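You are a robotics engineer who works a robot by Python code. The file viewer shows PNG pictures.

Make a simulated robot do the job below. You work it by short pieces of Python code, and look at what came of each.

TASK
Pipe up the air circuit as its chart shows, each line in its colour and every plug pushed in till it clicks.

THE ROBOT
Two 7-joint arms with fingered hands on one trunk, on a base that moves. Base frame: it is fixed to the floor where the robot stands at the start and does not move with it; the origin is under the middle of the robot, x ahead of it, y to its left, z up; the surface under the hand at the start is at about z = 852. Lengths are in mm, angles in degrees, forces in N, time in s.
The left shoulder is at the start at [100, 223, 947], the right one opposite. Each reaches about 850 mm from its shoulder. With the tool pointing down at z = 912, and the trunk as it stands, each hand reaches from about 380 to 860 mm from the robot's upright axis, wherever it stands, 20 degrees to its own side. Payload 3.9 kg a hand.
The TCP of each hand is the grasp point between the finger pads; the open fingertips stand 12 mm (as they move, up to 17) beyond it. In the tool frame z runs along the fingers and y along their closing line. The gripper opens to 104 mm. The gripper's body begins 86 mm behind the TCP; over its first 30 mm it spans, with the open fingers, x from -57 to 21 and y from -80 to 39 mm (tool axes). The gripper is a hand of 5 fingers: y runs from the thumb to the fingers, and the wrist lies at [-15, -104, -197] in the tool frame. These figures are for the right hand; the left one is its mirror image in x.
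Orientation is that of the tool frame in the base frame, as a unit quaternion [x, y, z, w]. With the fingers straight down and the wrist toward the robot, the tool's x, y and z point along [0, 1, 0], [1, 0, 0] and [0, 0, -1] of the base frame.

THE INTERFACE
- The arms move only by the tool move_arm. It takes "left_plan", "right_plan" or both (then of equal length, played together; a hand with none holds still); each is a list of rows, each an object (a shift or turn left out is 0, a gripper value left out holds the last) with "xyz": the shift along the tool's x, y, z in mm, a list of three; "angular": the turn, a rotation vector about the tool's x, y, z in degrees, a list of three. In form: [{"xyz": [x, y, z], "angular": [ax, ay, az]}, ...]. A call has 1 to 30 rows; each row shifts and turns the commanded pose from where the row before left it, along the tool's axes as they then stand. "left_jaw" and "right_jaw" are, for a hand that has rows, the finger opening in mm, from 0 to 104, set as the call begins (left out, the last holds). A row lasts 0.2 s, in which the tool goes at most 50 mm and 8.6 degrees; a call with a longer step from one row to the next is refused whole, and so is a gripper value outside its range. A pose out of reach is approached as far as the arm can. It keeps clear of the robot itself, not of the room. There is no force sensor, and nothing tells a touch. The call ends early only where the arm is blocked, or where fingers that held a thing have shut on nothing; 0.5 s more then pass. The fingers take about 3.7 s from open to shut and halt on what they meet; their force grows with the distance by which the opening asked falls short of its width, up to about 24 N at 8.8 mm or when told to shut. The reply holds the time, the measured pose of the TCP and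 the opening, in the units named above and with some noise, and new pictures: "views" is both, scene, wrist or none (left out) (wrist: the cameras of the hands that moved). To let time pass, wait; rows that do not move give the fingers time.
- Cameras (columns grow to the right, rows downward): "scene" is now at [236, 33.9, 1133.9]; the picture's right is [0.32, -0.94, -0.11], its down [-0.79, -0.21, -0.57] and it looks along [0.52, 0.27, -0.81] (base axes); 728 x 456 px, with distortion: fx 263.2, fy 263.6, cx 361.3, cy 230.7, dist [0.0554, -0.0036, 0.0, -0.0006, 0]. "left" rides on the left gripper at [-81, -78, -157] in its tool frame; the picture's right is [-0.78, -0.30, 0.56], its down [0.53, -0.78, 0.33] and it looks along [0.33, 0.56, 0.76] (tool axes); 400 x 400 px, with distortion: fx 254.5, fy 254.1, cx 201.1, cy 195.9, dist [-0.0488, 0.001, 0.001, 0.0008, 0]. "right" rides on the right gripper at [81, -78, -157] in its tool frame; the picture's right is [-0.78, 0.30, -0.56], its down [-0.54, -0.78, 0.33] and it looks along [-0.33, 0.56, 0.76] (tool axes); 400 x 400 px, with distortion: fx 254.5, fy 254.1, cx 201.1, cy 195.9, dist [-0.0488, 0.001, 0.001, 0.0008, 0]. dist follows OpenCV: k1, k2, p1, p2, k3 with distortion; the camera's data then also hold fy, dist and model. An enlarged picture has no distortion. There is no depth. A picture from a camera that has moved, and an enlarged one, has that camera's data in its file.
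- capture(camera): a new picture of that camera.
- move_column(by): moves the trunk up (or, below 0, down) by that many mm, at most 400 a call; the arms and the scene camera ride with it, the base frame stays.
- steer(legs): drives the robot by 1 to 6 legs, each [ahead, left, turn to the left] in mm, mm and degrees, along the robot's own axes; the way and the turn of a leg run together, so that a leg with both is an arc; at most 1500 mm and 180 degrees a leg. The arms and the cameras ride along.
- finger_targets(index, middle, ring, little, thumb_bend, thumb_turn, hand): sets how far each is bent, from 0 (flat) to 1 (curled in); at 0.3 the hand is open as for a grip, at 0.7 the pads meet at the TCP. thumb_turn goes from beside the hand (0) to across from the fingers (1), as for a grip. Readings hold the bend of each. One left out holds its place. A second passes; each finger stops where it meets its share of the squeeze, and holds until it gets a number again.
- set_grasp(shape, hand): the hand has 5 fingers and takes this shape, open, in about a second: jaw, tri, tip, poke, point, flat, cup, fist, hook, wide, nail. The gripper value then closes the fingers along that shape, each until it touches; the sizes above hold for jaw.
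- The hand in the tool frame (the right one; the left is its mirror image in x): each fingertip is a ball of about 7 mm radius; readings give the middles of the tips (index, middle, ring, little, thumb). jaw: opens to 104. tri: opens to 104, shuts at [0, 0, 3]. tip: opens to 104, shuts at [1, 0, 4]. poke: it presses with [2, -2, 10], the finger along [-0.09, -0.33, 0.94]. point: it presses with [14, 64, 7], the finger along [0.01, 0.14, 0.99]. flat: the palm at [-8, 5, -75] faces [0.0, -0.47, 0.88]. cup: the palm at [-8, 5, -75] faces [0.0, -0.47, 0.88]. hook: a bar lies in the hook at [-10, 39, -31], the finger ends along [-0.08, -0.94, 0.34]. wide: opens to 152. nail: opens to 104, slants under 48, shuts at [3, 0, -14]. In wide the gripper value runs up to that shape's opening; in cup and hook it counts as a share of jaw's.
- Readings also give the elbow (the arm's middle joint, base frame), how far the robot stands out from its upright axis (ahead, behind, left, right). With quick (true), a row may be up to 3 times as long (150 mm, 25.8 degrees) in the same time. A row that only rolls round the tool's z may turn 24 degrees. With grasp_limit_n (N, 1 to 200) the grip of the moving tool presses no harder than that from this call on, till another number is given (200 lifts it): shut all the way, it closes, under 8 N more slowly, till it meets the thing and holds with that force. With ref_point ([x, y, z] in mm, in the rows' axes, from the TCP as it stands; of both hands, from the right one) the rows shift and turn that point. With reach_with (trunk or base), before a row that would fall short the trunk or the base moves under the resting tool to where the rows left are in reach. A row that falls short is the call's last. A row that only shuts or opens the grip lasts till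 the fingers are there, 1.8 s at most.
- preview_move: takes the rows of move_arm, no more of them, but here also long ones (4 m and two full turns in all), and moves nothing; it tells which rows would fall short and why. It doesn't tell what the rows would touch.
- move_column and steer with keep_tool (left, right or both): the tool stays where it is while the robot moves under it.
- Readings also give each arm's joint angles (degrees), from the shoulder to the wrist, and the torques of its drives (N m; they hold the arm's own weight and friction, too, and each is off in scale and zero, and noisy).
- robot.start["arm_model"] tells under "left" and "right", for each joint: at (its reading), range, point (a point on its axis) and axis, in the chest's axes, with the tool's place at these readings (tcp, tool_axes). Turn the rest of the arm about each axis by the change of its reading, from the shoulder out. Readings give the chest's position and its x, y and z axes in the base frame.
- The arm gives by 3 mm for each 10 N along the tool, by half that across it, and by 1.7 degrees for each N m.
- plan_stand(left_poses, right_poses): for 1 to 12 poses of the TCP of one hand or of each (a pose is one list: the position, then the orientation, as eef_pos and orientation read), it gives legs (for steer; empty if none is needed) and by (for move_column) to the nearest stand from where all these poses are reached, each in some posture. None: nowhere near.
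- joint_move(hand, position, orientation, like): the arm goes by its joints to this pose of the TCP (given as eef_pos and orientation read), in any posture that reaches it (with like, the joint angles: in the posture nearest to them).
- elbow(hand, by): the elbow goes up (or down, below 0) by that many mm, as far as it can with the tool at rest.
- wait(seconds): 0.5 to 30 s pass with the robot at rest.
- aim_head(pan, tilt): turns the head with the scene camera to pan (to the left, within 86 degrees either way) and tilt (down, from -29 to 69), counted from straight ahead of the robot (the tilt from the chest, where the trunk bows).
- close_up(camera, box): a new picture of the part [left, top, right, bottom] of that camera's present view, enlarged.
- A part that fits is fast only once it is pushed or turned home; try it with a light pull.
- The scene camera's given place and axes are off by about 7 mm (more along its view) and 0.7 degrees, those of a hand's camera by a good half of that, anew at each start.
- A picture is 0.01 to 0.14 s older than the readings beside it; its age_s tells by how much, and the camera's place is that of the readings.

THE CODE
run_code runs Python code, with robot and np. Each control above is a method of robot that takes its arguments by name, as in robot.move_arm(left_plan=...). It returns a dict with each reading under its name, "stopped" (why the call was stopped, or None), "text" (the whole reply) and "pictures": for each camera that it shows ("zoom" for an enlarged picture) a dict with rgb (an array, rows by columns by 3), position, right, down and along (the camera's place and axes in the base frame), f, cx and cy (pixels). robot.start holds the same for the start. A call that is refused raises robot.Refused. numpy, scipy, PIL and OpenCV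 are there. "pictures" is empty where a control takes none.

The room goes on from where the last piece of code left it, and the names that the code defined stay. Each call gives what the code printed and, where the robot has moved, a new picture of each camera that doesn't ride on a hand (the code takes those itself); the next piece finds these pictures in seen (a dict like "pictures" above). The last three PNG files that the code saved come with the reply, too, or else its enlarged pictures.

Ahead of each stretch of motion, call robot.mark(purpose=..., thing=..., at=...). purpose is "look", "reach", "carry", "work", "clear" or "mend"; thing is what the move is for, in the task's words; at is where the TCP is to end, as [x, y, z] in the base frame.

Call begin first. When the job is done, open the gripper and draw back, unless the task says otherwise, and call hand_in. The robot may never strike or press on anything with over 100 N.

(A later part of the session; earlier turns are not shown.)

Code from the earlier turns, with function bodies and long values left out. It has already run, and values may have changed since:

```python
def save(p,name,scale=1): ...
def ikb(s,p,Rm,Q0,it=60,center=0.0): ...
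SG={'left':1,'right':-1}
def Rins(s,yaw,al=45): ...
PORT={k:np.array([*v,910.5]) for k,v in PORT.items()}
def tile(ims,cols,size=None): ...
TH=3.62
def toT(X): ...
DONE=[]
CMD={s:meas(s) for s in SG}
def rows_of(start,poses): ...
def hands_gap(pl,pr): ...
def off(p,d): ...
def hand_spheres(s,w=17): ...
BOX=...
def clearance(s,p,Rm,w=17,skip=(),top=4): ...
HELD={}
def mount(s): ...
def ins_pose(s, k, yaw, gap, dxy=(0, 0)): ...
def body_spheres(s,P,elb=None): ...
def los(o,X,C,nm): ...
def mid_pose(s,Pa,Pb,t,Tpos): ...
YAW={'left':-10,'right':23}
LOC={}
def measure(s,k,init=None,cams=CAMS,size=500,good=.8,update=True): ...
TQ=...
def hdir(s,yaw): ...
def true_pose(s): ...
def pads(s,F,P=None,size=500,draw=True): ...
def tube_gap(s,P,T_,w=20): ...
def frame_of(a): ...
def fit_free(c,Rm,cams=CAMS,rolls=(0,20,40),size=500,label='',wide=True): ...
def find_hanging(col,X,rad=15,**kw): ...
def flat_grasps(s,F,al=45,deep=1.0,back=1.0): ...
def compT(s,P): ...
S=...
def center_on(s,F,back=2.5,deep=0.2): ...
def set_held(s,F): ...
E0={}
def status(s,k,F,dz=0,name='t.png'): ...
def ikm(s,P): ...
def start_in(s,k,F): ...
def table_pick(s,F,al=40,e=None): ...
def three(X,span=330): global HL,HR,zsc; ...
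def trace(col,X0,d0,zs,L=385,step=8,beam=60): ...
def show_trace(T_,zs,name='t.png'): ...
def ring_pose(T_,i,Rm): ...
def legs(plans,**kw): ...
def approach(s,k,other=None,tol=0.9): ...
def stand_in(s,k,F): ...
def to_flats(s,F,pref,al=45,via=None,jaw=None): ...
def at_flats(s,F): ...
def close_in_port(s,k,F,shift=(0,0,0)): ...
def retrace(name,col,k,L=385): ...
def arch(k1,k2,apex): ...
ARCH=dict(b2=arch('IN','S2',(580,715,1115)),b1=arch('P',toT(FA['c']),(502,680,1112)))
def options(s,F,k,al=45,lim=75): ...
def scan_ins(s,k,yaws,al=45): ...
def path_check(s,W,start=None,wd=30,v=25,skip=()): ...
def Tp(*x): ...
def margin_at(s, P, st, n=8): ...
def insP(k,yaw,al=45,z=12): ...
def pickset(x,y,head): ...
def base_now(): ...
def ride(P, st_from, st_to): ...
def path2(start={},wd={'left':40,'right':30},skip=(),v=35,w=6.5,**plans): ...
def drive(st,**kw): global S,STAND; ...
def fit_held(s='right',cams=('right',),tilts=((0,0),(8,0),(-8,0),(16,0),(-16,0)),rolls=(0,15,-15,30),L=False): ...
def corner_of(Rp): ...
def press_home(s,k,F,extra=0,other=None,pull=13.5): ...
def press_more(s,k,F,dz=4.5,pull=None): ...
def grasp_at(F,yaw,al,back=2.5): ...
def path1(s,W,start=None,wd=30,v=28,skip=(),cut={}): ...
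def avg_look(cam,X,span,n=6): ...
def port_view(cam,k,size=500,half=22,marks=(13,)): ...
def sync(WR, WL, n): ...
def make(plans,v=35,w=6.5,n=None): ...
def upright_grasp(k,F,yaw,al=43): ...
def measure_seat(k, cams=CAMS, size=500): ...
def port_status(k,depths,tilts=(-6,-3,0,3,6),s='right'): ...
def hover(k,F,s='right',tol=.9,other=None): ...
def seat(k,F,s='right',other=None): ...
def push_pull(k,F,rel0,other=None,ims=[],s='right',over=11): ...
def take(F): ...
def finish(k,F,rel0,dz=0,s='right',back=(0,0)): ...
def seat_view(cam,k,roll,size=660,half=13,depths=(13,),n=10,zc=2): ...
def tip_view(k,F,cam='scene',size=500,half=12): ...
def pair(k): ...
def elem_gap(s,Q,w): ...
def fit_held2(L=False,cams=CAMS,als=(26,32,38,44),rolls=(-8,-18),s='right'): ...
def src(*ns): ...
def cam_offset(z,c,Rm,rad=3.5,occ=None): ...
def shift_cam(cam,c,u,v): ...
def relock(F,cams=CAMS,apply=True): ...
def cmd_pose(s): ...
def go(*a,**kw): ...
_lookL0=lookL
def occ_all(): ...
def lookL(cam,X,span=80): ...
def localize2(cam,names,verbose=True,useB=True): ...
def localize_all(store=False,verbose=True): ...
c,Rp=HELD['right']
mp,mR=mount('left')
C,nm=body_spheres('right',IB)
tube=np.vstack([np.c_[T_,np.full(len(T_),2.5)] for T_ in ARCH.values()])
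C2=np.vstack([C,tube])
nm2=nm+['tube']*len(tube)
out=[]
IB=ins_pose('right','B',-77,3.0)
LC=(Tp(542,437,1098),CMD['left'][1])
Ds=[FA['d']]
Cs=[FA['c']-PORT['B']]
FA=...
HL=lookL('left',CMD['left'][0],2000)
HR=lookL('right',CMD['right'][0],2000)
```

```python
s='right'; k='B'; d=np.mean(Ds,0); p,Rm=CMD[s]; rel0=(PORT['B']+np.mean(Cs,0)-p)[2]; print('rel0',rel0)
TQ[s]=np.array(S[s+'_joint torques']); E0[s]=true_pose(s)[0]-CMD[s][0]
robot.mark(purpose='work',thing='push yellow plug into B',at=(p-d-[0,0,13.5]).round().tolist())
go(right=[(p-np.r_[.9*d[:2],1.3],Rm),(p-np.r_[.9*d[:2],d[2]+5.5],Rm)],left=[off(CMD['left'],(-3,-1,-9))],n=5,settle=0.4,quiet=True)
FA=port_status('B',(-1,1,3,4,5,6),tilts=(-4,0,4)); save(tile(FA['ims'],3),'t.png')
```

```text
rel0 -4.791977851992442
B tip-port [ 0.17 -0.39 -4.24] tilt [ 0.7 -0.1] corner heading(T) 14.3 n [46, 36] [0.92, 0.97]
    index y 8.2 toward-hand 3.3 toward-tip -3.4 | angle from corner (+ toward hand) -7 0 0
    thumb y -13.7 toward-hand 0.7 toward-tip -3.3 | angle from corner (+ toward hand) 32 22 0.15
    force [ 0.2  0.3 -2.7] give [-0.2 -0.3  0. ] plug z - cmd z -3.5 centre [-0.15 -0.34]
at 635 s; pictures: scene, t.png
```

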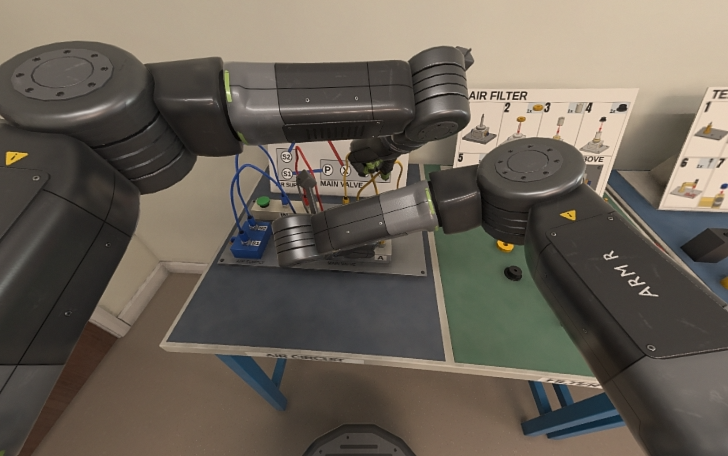

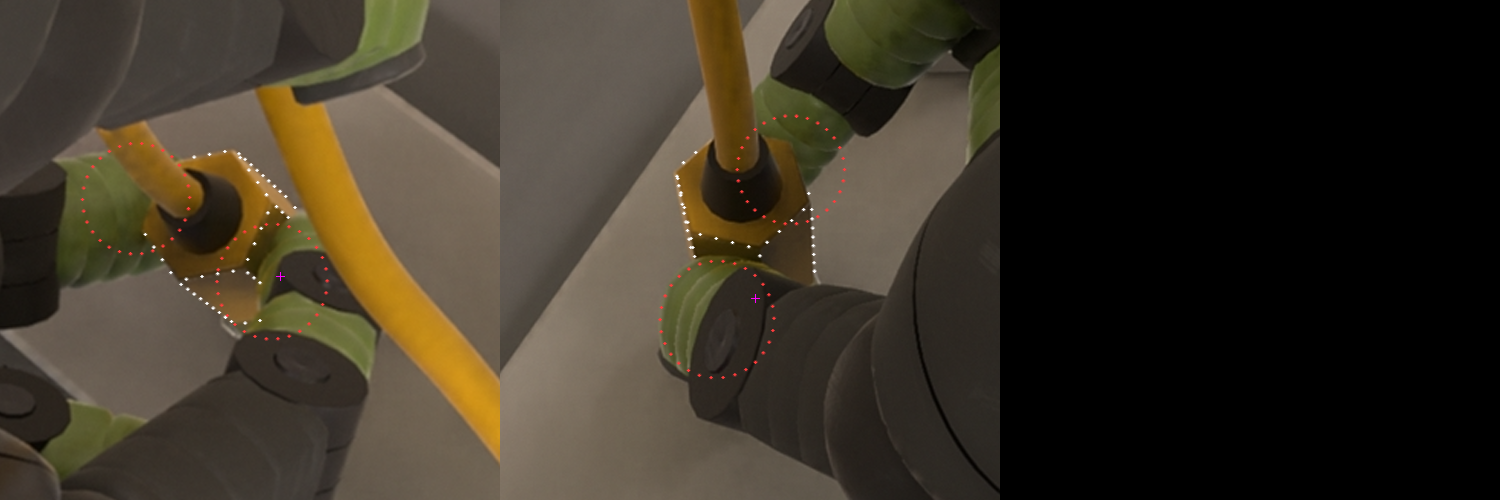

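```python
p,Rm=CMD['right']; e=np.r_[np.clip(PORT[k][:2]-FA['c'][:2],-2.5,2.5),0]; zc=PORT[k][2]+25-13.7-rel0
go(right=[(p+e-[0.3,0,4],Rm),(np.r_[(p+e)[:2]-[1.0,0],zc-10.5],Rm)],n=7,opts=dict(grasp_limit_n=24),settle=0.3,quiet=True)
FA=port_status('B',(8,10,12,13,14),tilts=(-3,0,3)); x=measure_seat('B'); save(tile(FA['ims']+[port_view('left','B'),port_view('right','B'),port_view('right','X')],3),'t.png')
```

```text
B tip-port [ -0.71  -0.9  -13.13] tilt [-1.8  0.4] corner heading(T) 11.6 n [47, 28] [0.89, 0.92]
    index y 10.2 toward-hand 4.1 toward-tip -0.2 | angle from corner (+ toward hand) 50 0 0
    thumb y -12.6 toward-hand -0.5 toward-tip -0.5 | angle from corner (+ toward hand) -31 21 0.21
    force [  2.7   1.1 -14.9] give [ 0.6 -1.   7.5] plug z - cmd z 6.3 centre [ 0.08 -1.07]
B depth 13.05 tilt -0.5 2.0 score 0.83 [np.float64(12.4), np.float64(13.1), np.float64(12.5)] 2
at 636 s; pictures: scene, t.png
```

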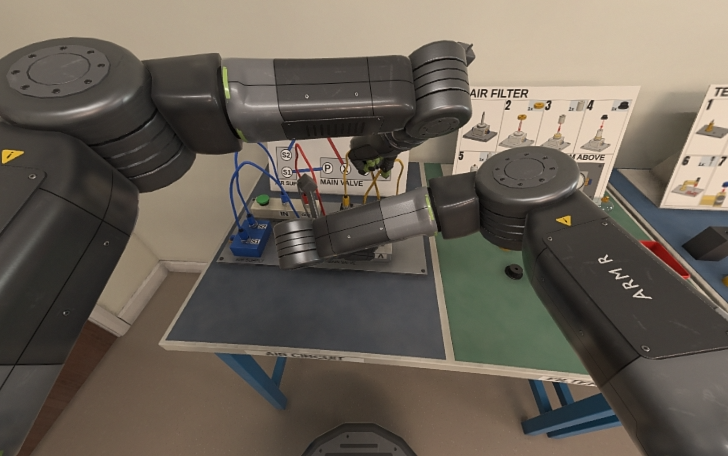

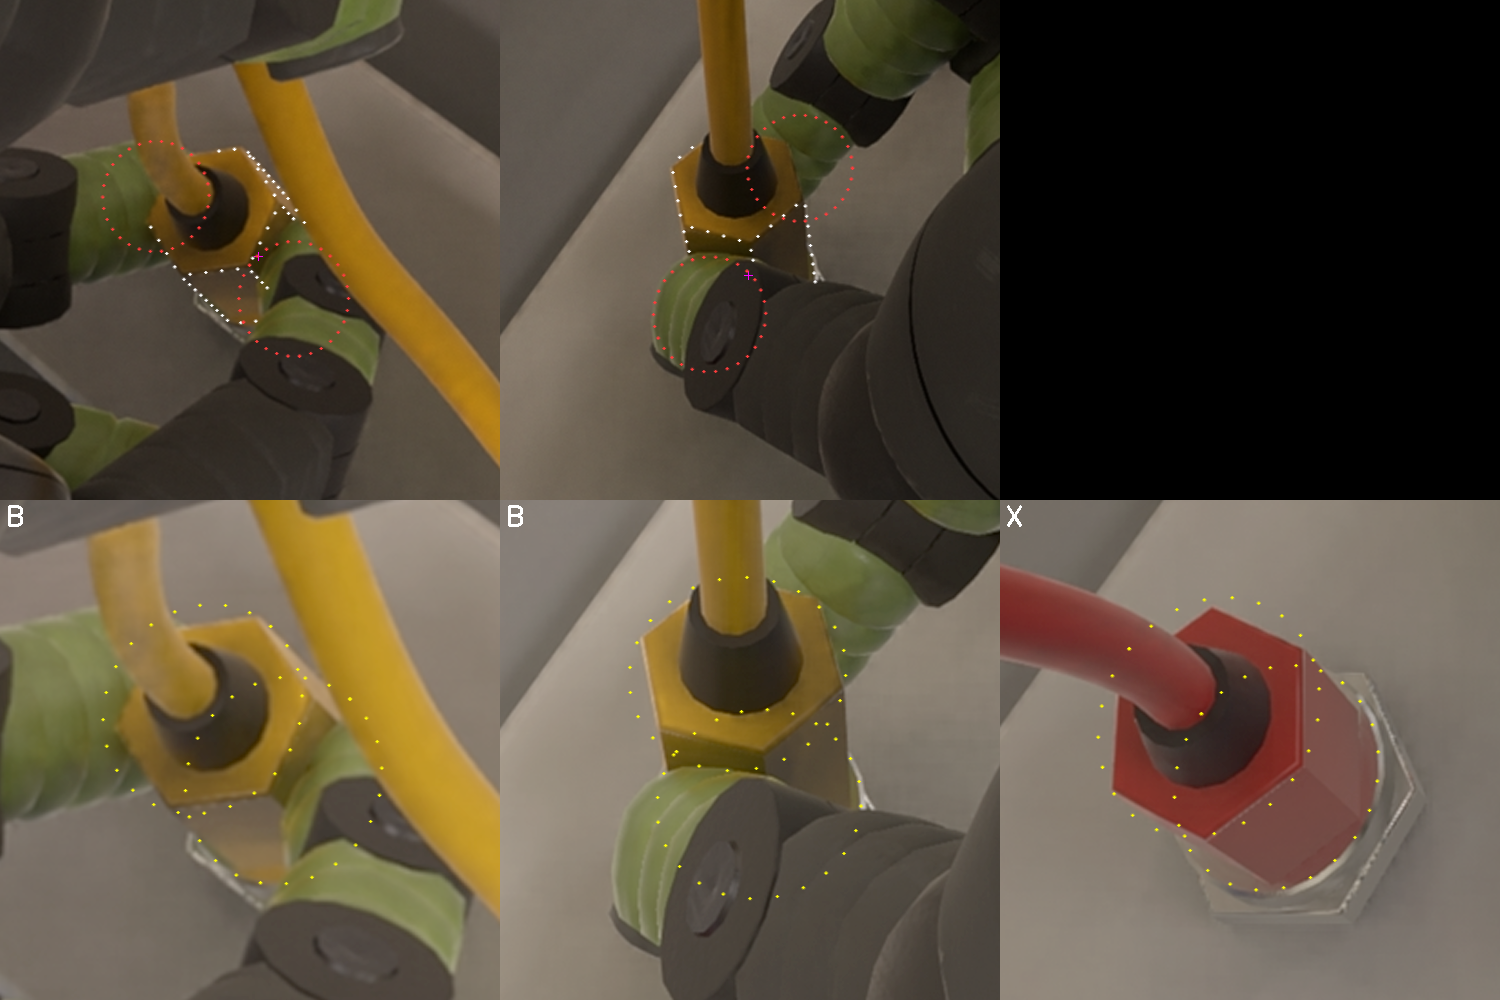

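```python
Fp=FA; tp0=true_pose('right')[0]
go(right=[(CMD['right'][0]+[0,1.2,-2.5],Rm)],n=2,settle=0.3,quiet=True)
for i in range(2):
    FA=port_status('B',(10,12,13,14),tilts=(-3,0,3)); x=measure_seat('B')
print((true_pose('right')[0]-tp0).round(2),(FA['c']-Fp['c']).round(2))
save(tile(FA['ims']+[port_view('left','B'),port_view('right','B'),port_view('left','A')],3),'t.png')
```

```text
B tip-port [ -0.42  -0.97 -13.44] tilt [-1.1 -0.3] corner heading(T) 11.3 n [47, 28] [0.89, 0.92]
    index y 9.1 toward-hand 4.1 toward-tip 0.2 | angle from corner (+ toward hand) 53 0 0
    thumb y -13.2 toward-hand -0.1 toward-tip -1.9 | angle from corner (+ toward hand) -29 21 0.21
    force [  1.6   3.7 -17. ] give [ 0.4 -1.7  9.2] plug z - cmd z 8.5 centre [ 0.07 -0.83]
B depth 12.95 tilt 0.0 1.0 score 0.83 [np.float64(13.0), np.float64(15.3), np.float64(13.0)] 2
B tip-port [ -0.44  -0.76 -13.23] tilt [-1.1 -0. ] corner heading(T) 12.1 n [48, 28] [0.88, 0.91]
    index y 8.9 toward-hand 4.1 toward-tip 0.2 | angle from corner (+ toward hand) 54 0 0
    thumb y -13.1 toward-hand -0.1 toward-tip -1.7 | angle from corner (+ toward hand) -30 21 0.21
    force [  1.6   3.7 -17. ] give [ 0.4 -1.7  9.2] plug z - cmd z 8.7 centre [ 0.04 -0.76]
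B depth 13.15 tilt 0.0 1.0 score 0.82 [np.float64(13.2), np.float64(13.3), np.float64(13.3)] 2
[-0.2   0.5  -0.81] [-0.04  0.31 -0.09]
at 637 s; pictures: scene, t.png
```

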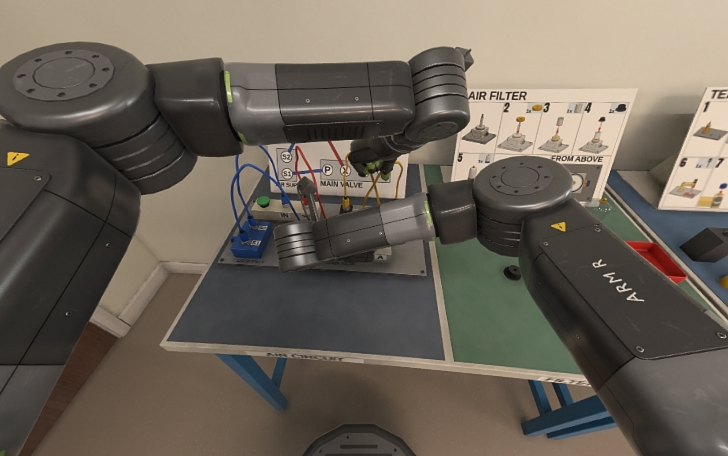

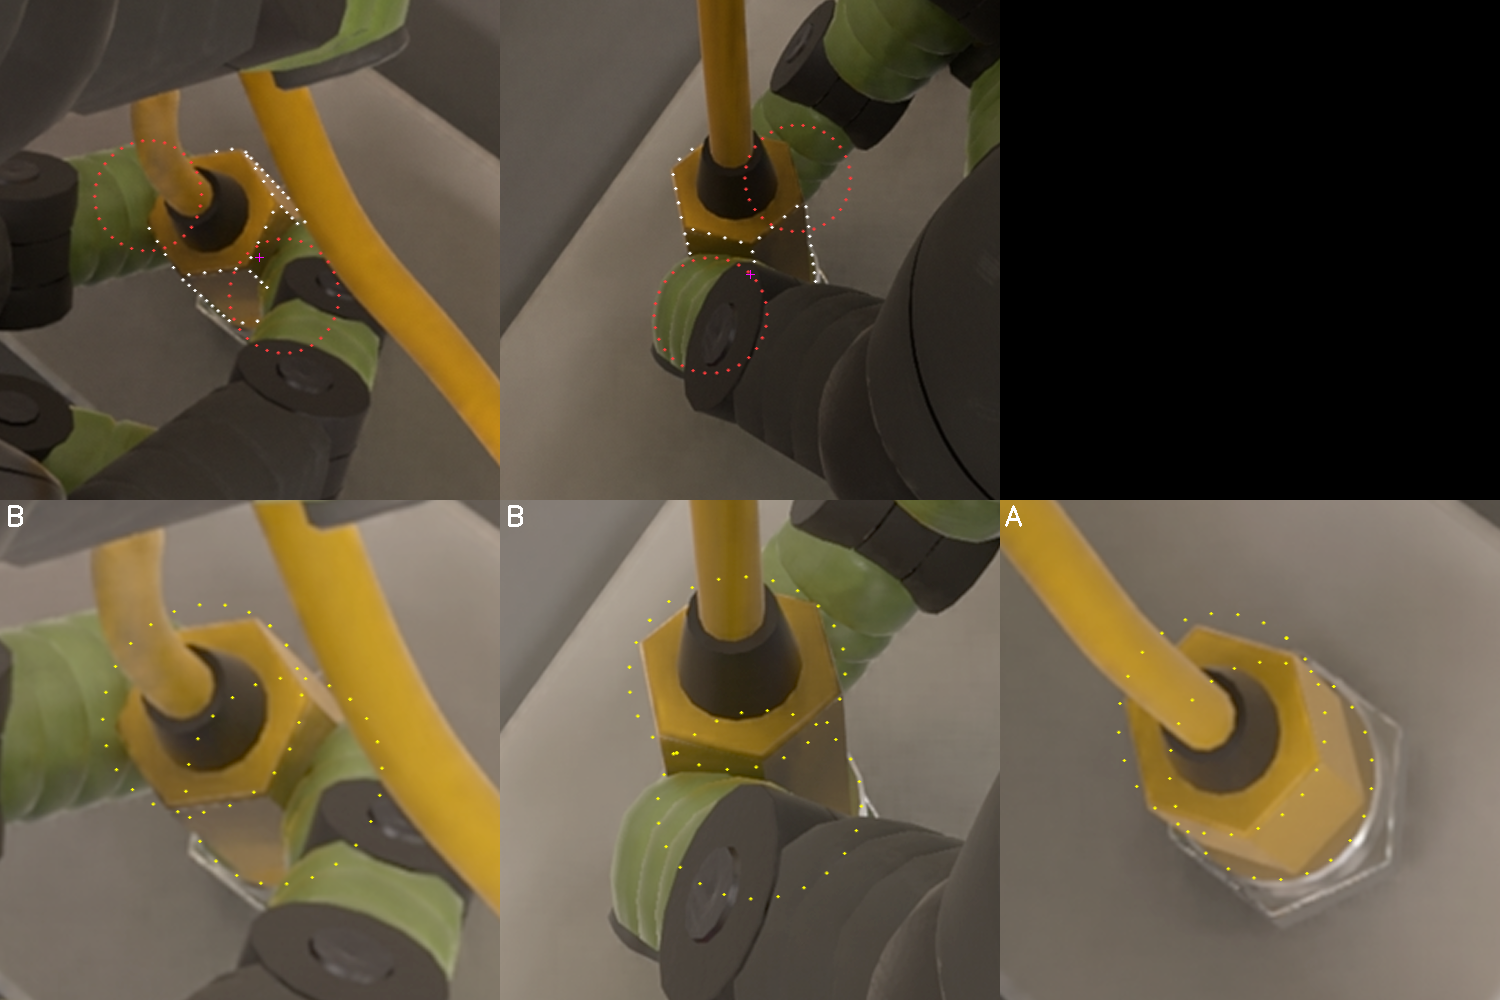

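```python
robot.mark(purpose='work',thing='light pull on the plug in B',at=np.r_[CMD['right'][0][:2],zc+1.7].round().tolist())
LD=(CMD['left'][0]-7*CMD['left'][1][:,1]+[0,0,1],CMD['left'][1]); print(tube_gap('left',LD,ARCH['y1'],22))
go(right=[(np.r_[CMD['right'][0][:2]+[1.0,-1.0],zc+1.7],Rm)],left=[LD],n=5,opts=dict(left_jaw=22),settle=0.4,quiet=True)
FA=port_status('B',(10,12,13,14),tilts=(-3,0,3)); x=measure_seat('B'); print(S['left_gripper_width'],S['right_gripper_width'])
save(tile(FA['ims']+[port_view('left','B'),port_view('right','B'),port_view('left','A')],3),'t.png')
HL=lookL('left',CMD['left'][0],2000); HR=lookL('right',CMD['right'][0],2000); save(np.hstack([HL['rgb'],HR['rgb']]),'h.png',2); save(_lookL0('scene',Tp(540,470,1000),300),'z1.png',2)
```

```text
(8, 'index')
B tip-port [ -1.73  -0.   -14.81] tilt [-4.5  1.4] corner heading(T) 16.0 n [34, 35] [0.06, 0.96]
    index y 10.1 toward-hand 0.3 toward-tip -5.5 | angle from corner (+ toward hand) -26 0 0
    thumb y -13.6 toward-hand 3.1 toward-tip -4.8 | angle from corner (+ toward hand) 40 0 0
    force [-1.8 -0.7  8.8] give [ 0.6  0.  -0.8] plug z - cmd z -7.7 centre [ 0.22 -0.62]
B depth 11.65 tilt 0.0 0.0 score 0.39 [np.float64(12.0), np.float64(11.6), np.float64(11.6)] 2
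20.9 8.1
at 639 s; pictures: scene, t.png, h.png, z1.png
```

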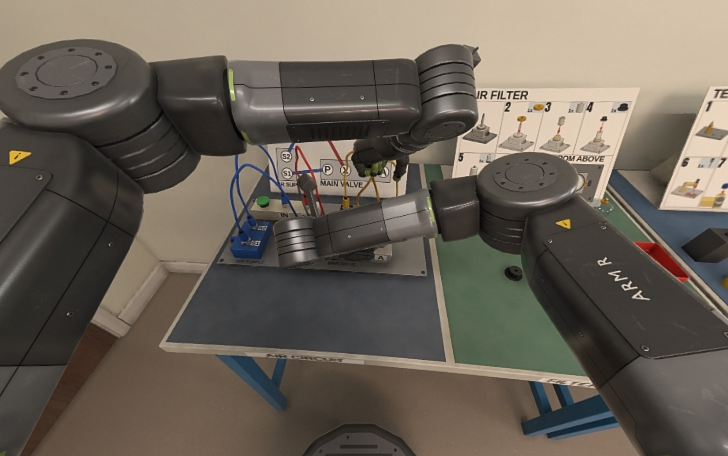

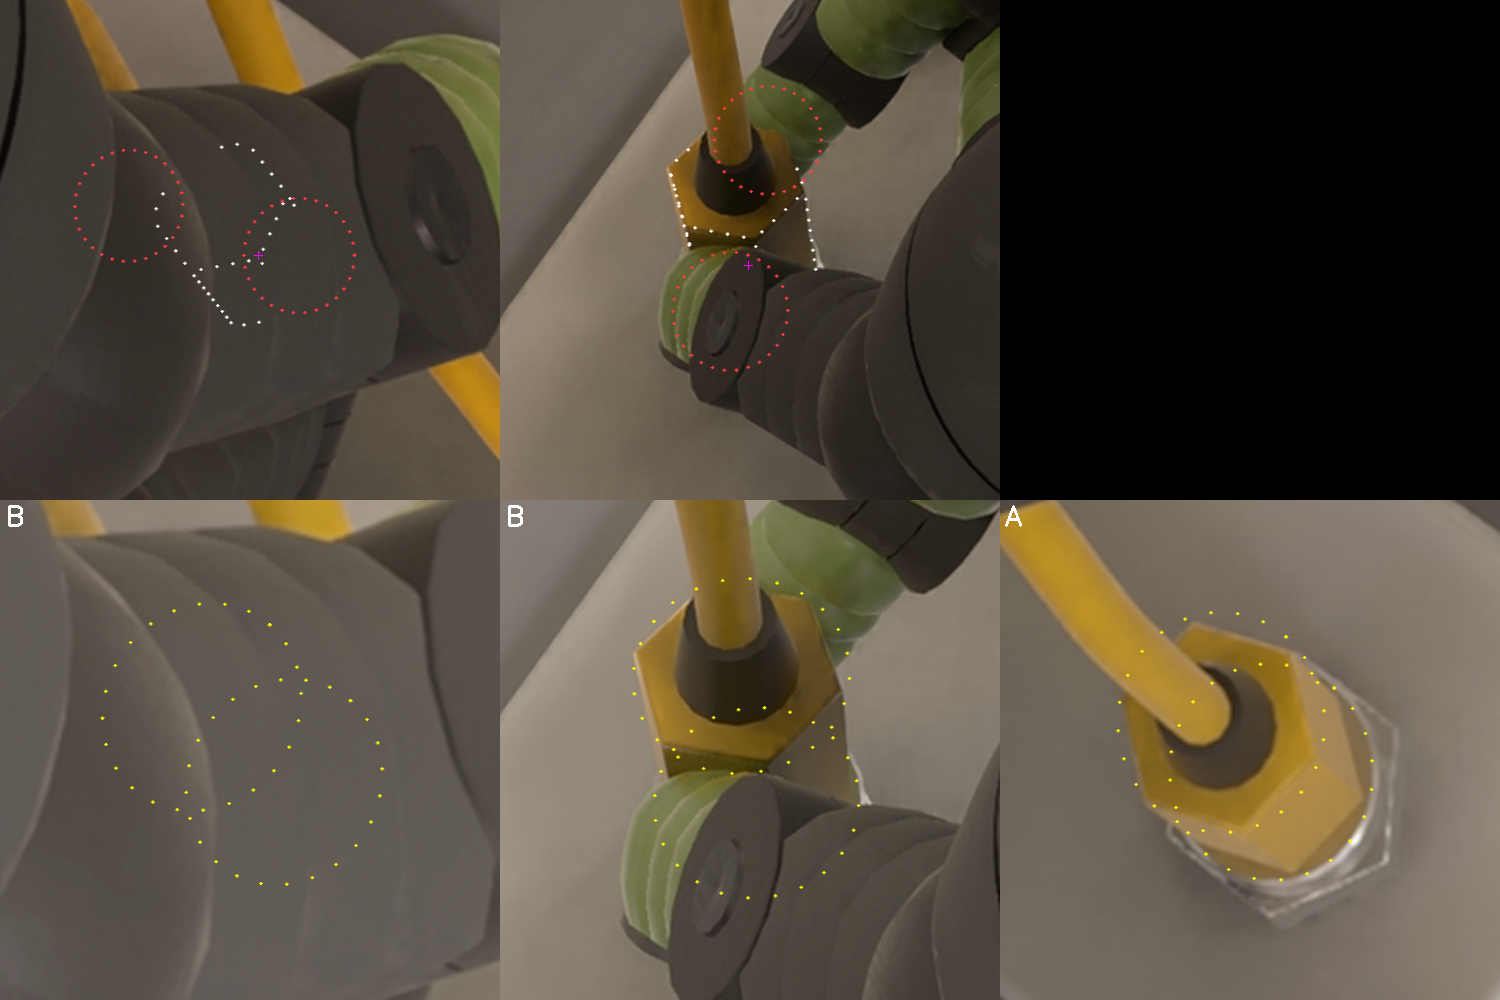

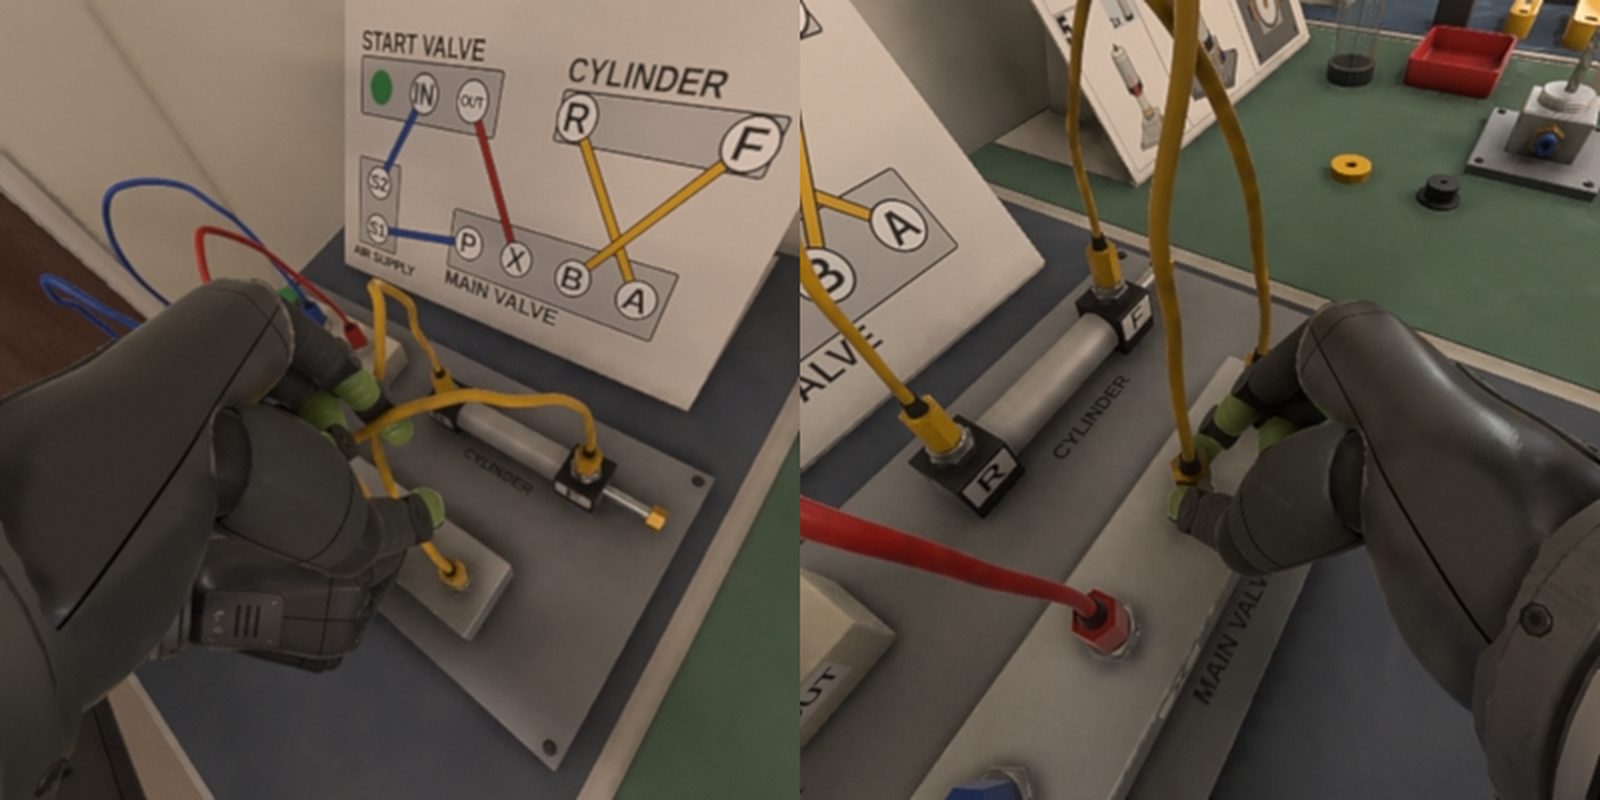

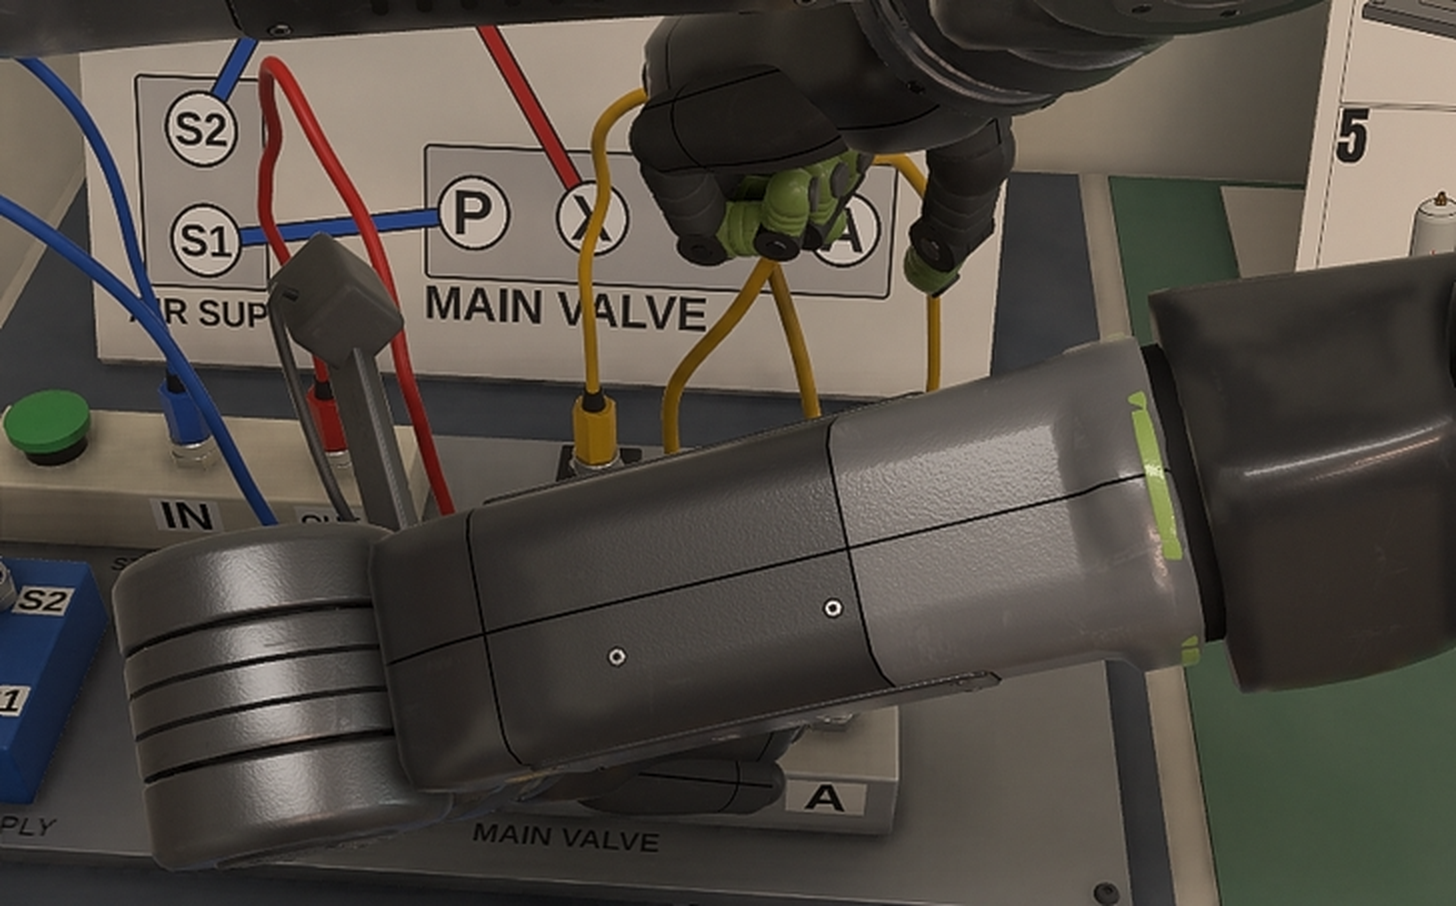

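```python
DONE.append('B')
ey=np.array([np.cos(np.radians(57)),np.sin(np.radians(57)),0]); ex=np.array([ey[1],-ey[0],0])
L1=off(CMD['left'],8*ey+22*ex+[0,0,4]); L2=off(CMD['left'],22*ey+36*ex+[0,0,10])
for Q,w_ in zip(make(dict(left=[L1,L2]),n=5)['left'],(27,33,39,45,45)): print(toT(Q[0]).round(),tube_gap('left',Q,ARCH['y1'],w_),hands_gap(Q,CMD['right']))
print(robot.preview_move(left_plan=rows_of(CMD['left'],[L1,L2]))['text'][:60],clearance('right',*CMD['right'],26,skip=['B'],top=2))
robot.mark(purpose='clear',thing='second yellow line',at=L2[0].round().tolist())
ok=go(right=[off(CMD['right'],(0,0,-1.7))],left=[L1,L2],n=5,opts=dict(left_jaw=45,right_jaw=26),settle=0.4)
localize_all()
HL=lookL('left',CMD['left'][0],2000); HR=lookL('right',CMD['right'][0],2000); save(np.hstack([HL['rgb'],HR['rgb']]),'h.png',2); save(_lookL0('scene',Tp(540,470,1000),300),'z1.png',2)
save(tile([port_view('left','B'),port_view('right','B')],2),'t.png')
```

```text
[ 540.  428. 1091.] (6, 'index') (67, 'little', 'cam')
[ 550.  426. 1092.] (7, 'index') (74, 'little', 'cam')
[ 563.  425. 1095.] (9, 'index') (81, 'little', 'cam')
[ 573.  427. 1098.] (10, 'index') (85, 'little', 'cam')
[ 577.  429. 1100.] (12, 'index') (87, 'little', 'cam')
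every row is in reach
left fingertips at the last pose, as n [('index/A', 7.1), ('mid/A', 12.9)]
right at [485.1 523.6 924.3] err [ 0.8 -0.4 -0.4] (reply [ 1.6  0.6 -0.1] ) rot [0.2 0.  0.1] w 29.0 q [  92   -2 -109   89 -126  107    6] elb [ 348  302 1170]
left at [ 549.7  463.7 1099.9] err [ 0.6 -0.9 -0.1] (reply [-0.7 -1.7  0.4] ) rot [-0.2 -0.  -0.2] w 42.9 q [108  -2 -93  71  65 -99 129] elb [ 283  677 1269]
  left {'A0.77': (1.11, 0.02)} [ 0.39  0.1  -0.06 -0.03  0.09 -0.04]
  right {'X0.69': (0.38, 0.01)} [-0.08  0.18 -0.11 -0.03 -0.01 -0.  ]
at 641 s; pictures: scene, h.png, z1.png, t.png
```

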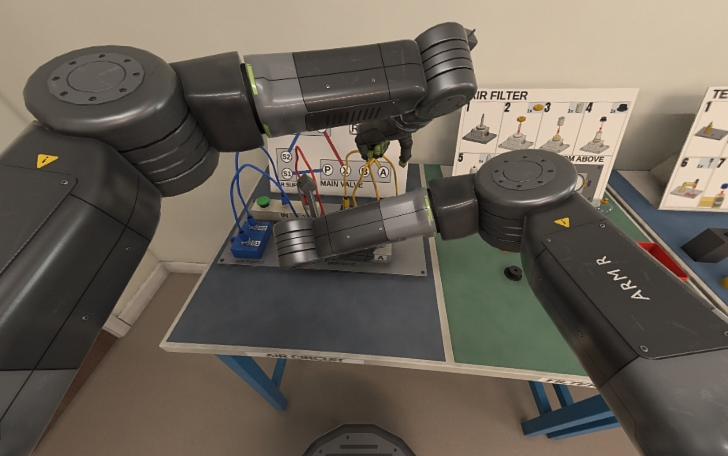

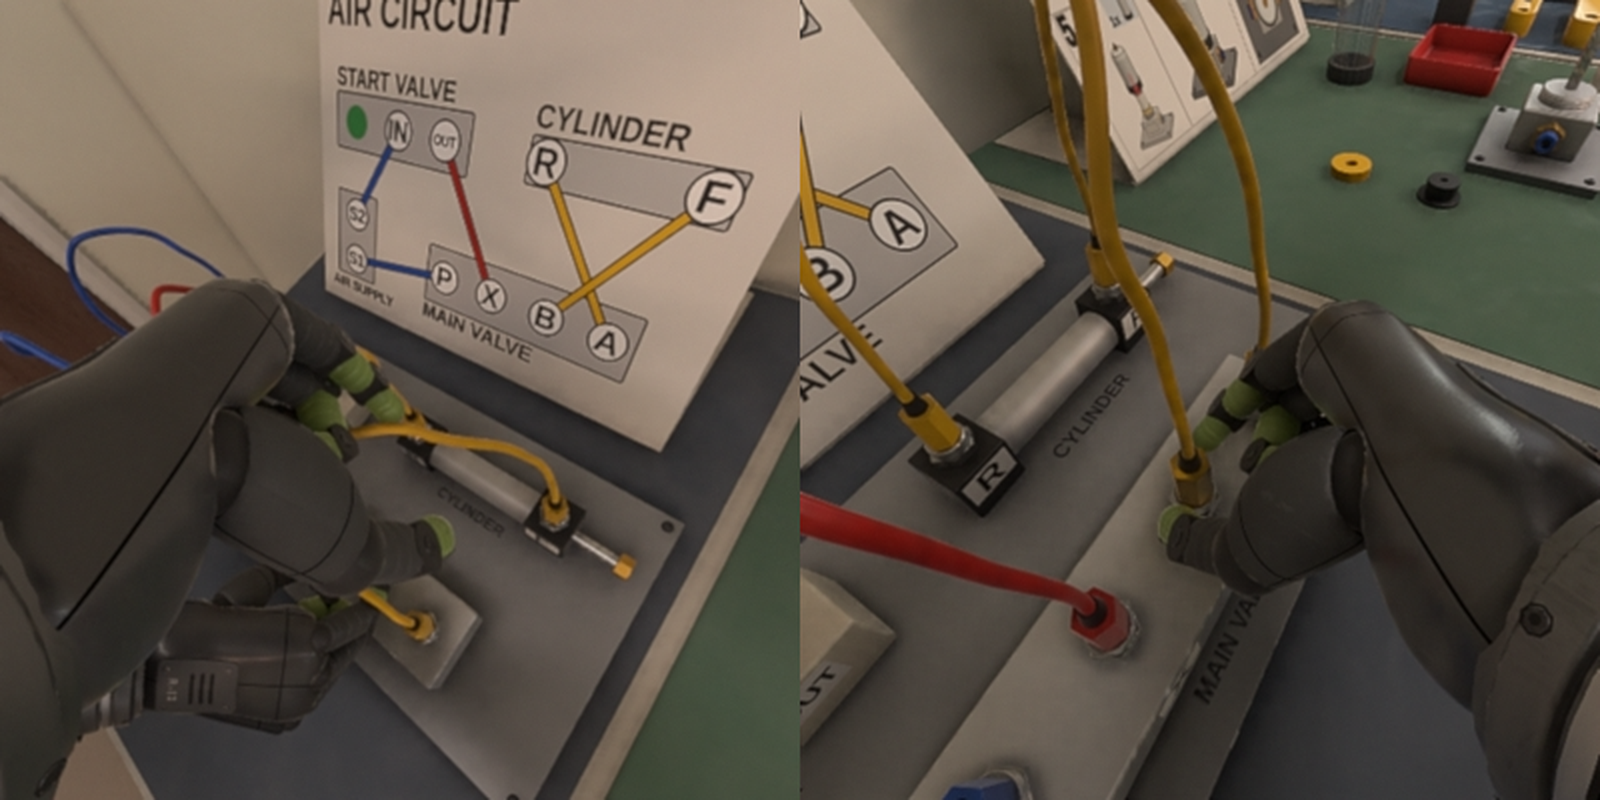

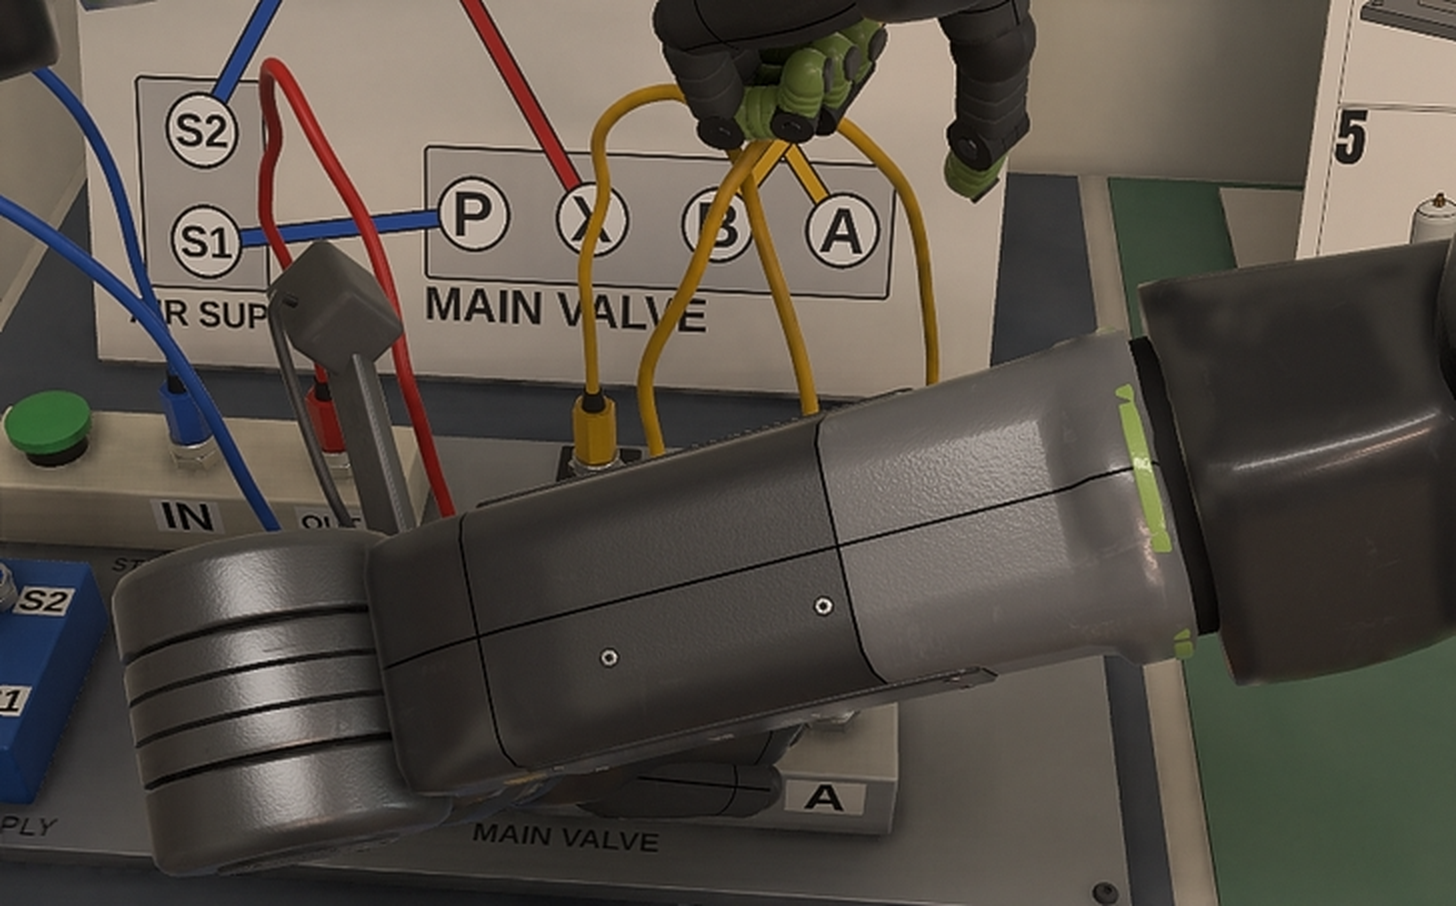

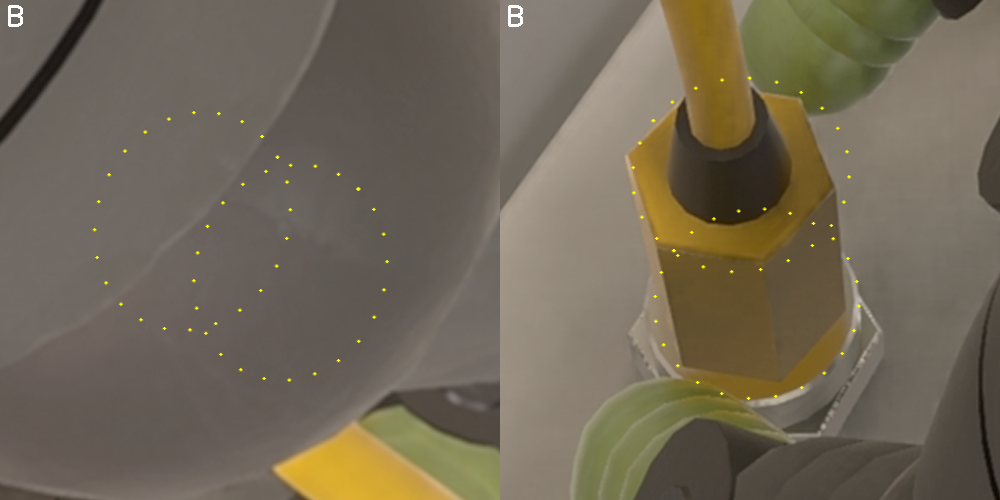

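```python
LE=(Tp(480,540,1215),Rins('left',TH+35,62))
WLf=[off(CMD['left'],4*ey+[0,0,30]),mid_pose('left',CMD['left'],LE,.2,(568,445,1172)),LE]
RE=(Tp(405,340,1010),Rins('right',TH-35,48))
WRf=[off(CMD['right'],25*hdir('right',-80)+[0,0,12]),mid_pose('right',CMD['right'],RE,.15,(455,470,960)),RE]
M=sync(WRf,WLf,14)
path2(v=None,wd={'left':60,'right':40},**M)
for s,P_ in (('left',LE),('right',RE)):
    C,nm=body_spheres(s,P_); print(s,ikm(s,P_),min((los(LOC['scene'][0],PORT[k]+[0,0,10],C,nm),k) for k in PORT))
cR=np.array(S['chest axes']).T; cp=np.array(S['chest position'])
for s in SG:
    q=np.array(S[s+'_joint angles'])
    for P_ in M[s]:
        Q,err,mar,pts_=ikb(s,cR.T@(P_[0]-cp),cR.T@P_[1],q,it=12,center=.03); q=Q[0]; print(s[0],q.round(),err.round(1))
```

```text
right hand would fall short: row 11, 12, 13, 14 (row 11: joint 4 at its end (1 is at the shoulder); short by 16.0 mm and 3.0 degrees; the last pose is in reach with the trunk moved by -200.0 mm; with reach_with the robot looks for a place from which the rows are in reach)
left fingertips at the last pose, as now bent (base frame): [[469.0, 585.0, 1211.0], [423.0, 590.0, 1252.0], [409.0, 602.0, 125
0 ('r', [509, 492, 928], ('index/A', 3.2), [('y1', 12, 'index')]) ('l', [579, 430, 1109], '', [('y1', 15, 'index')]) 93
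1 ('r', [494, 489, 936], ('index/A', 7.3), [('y1', 18, 'index')]) ('l', [580, 432, 1127], '', []) 104
2 ('r', [474, 482, 947], ('index/A', 21.6), []) ('l', [577, 437, 1151], '', []) 116
3 ('r', [457, 472, 958], ('index/A', 37.0), []) ('l', [569, 444, 1170], '', []) 123
4 ('r', [447, 460, 967], ('index/A', 46.2), []) ('l', [562, 452, 1180], '', []) 124
5 ('r', [438, 447, 975], ('index/A', 55.8), []) ('l', [553, 461, 1188], '', []) 125
6 ('r', [430, 433, 983], ('index/A', 65.7), []) ('l', [544, 471, 1196], '', []) 123
7 ('r', [422, 417, 990], ('index/A', 77.0), []) ('l', [533, 482, 1203], '', []) 125
8 ('r', [416, 400, 997], ('index/A', 89.4), []) ('l', [522, 495, 1208], '', []) 134
9 ('r', [411, 382, 1002], ('index/A', 102.7), []) ('l', [509, 509, 1212], '', []) 152
10 ('r', [408, 366, 1006], ('index/A', 113.9), []) ('l', [498, 521, 1214], '', []) 169
11 ('r', [406, 353, 1008], ('index/A', 122.7), []) ('l', [489, 530, 1215], '', []) 184
12 ('r', [405, 344, 1009], ('index/A', 128.7), []) ('l', [483, 537, 1215], '', []) 195
13 ('r', [405, 340, 1010], ('index/A', 131.8), []) ('l', [480, 540, 1215], '', []) 202
left [None, 34] ((105.3, 'thumb'), 'OUT')
right [None, None] ((58.3, 'cam'), 'F')
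l [109.  -2. -93.  70.  66. -99. 128.] [0.]
l [111.  -2. -92.  69.  67. -99. 126.] [0.]
l [113.  -0. -91.  71.  68. -99. 124.] [0.]
l [115.   2. -90.  74.  69. -99. 123.] [0.]
l [116.   5. -89.  78.  70. -98. 122.] [0.]
l [117.   9. -89.  82.  71. -97. 122.] [0.]
l [117.  12. -88.  86.  71. -96. 121.] [0.]
l [118.  16. -87.  91.  72. -95. 120.] [0.]
l [119.  20. -86.  95.  73. -94. 119.] [0.]
l [119.  24. -85. 100.  74. -93. 119.] [0.]
l [119.  27. -85. 104.  74. -92. 118.] [0.]
l [120.  30. -84. 107.  75. -92. 117.] [0.]
l [120.  32. -84. 109.  75. -91. 116.] [0.]
l [120.  33. -84. 110.  75. -91. 116.] [0.]
r [  93.   -2. -110.   90. -125.  107.    7.] [0.]
r [  94.   -1. -109.   94. -123.  109.    9.] [0.]
r [  96.    0. -110.  101. -122.  110.   12.] [0.]
r [  99.    3. -110.  108. -121.  110.   13.] [0.]
r [ 102.    6. -111.  115. -122.  108.   13.] [0.]
r [ 104.    9. -112.  121. -124.  106.   13.] [0.]
r [ 107.   13. -114.  128. -126.  103.   12.] [0.]
r [ 110.   18. -116.  133. -130.  100.   10.] [0.]
r [ 112.   23. -118.  139. -134.   97.    7.] [0.]
r [ 115.   29. -121.  143. -139.   92.    3.] [0.]
r [ 117.   36. -124.  144. -144.   88.   -2.] [25.]
r [ 119.   42. -127.  144. -147.   84.   -6.] [45.]
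r [ 120.   46. -128.  144. -149.   81.  -10.] [56.]
r [ 120.   48. -129.  144. -150.   79.  -12.] [60.6]
at 641 s; pictures: scene
```

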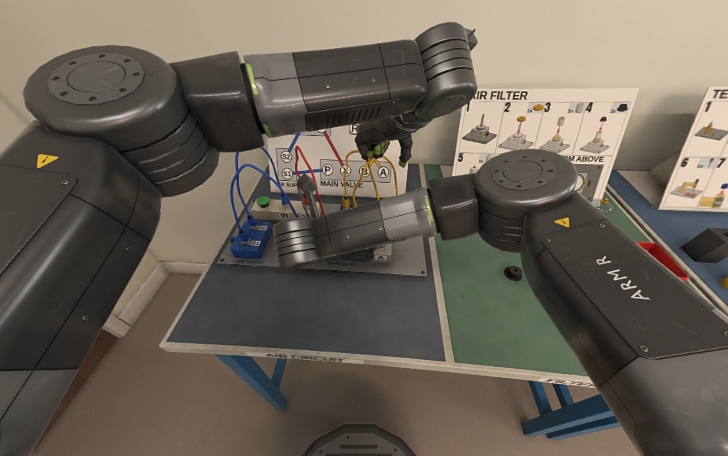

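```python
RE=(Tp(440,325,955),Rins('right',TH-22,38))
WRf=[off(CMD['right'],25*hdir('right',-84)+[0,0,8]),mid_pose('right',CMD['right'],RE,.2,(452,462,945)),RE]
M=sync(WRf,WLf,14)
path2(v=None,wd={'left':60,'right':30},**M)
C,nm=body_spheres('right',RE); print(min((los(LOC['scene'][0],PORT[k]+[0,0,10],C,nm),k) for k in PORT))
s='right'; q=np.array(S[s+'_joint angles'])
for P_ in M[s]:
    Q,err,mar,pts_=ikb(s,cR.T@(P_[0]-cp),cR.T@P_[1],q,it=12,center=.03); q=Q[0]; print(s[0],q.round(),err.round(1))
print(list(BOX), 'lowest', (C[:,2]-C[:,3]).min(), 'stud', (np.linalg.norm(C[:,:3]-Tp(426,-1,965),axis=1)-C[:,3]).min())
```

```text
right hand would fall short: row 10, 11, 12, 13 (row 10: joint 3, 5 at its end (1 is at the shoulder); short by 14.0 mm and 4.0 degrees; another posture of the arm reaches the last pose; with reach_with the robot looks for a place from which the rows are in reach)
left fingertips at the last pose, as now bent (base frame): [[469.0, 585.0, 1211.0], [423.0, 590.0, 1252.0], [409.0, 602.0, 1252.0], [4
0 ('r', [507, 492, 928], ('index/B', 5.3), [('y1', 18, 'index')]) ('l', [579, 430, 1112], '', [('y1', 17, 'index')]) 96
1 ('r', [489, 489, 934], ('index/B', 13.9), []) ('l', [579, 433, 1133], '', []) 110
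2 ('r', [464, 477, 941], ('index/A', 30.3), []) ('l', [575, 438, 1157], '', []) 128
3 ('r', [452, 461, 945], ('index/A', 39.8), []) ('l', [567, 446, 1173], '', []) 137
4 ('r', [450, 445, 947], ('index/A', 39.6), []) ('l', [560, 454, 1182], '', []) 139
5 ('r', [448, 429, 949], ('index/A', 41.4), []) ('l', [551, 463, 1190], '', []) 148
6 ('r', [447, 412, 951], ('index/A', 46.3), []) ('l', [542, 473, 1197], '', []) 155
7 ('r', [445, 396, 952], ('index/A', 54.6), []) ('l', [532, 485, 1203], '', []) 165
8 ('r', [444, 379, 954], ('index/main', 63.5), []) ('l', [520, 497, 1208], '', []) 181
9 ('r', [442, 361, 954], ('index/main', 72.7), []) ('l', [508, 510, 1212], '', []) 204
10 ('r', [441, 347, 955], ('index/main', 81.5), []) ('l', [497, 521, 1214], '', []) 226
11 ('r', [441, 336, 955], ('index/board', 83.6), []) ('l', [489, 531, 1215], '', []) 245
12 ('r', [440, 329, 955], ('index/board', 83.8), []) ('l', [483, 537, 1215], '', []) 258
13 ('r', [440, 325, 955], ('index/board', 83.8), []) ('l', [480, 540, 1215], '', []) 265
((102.8, 'thumb'), 'A')
r [  93.   -2. -110.   90. -125.  108.    7.] [0.]
r [  94.   -1. -110.   95. -124.  109.   10.] [0.]
r [  96.    2. -111.  106. -125.  109.   13.] [0.]
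r [  99.    6. -113.  115. -128.  106.   15.] [0.]
r [ 101.   11. -117.  121. -133.  102.   14.] [0.]
r [ 103.   16. -120.  127. -139.   98.   13.] [0.]
r [ 105.   21. -124.  132. -146.   93.   11.] [0.]
r [ 107.   27. -129.  135. -154.   87.    9.] [0.]
r [ 109.   34. -133.  138. -163.   81.    5.] [0.]
r [ 110.   43. -137.  140. -164.   73.    0.] [49.6]
r [ 104.   54. -131.  140. -164.   65.  -11.] [76.6]
r [  93.   64. -119.  140. -164.   58.  -22.] [75.3]
r [  81.   69. -106.  139. -164.   53.  -31.] [64.2]
r [  71.   71.  -95.  138. -164.   50.  -36.] [53.1]
['table', 'board', 'start', 'main', 'supply', 'cyl', 'rod', 'button', 'pipe', 'filter', 'plate', 'elem'] lowest 863.0 stud 222.8304773482957
at 641 s; pictures: scene
```

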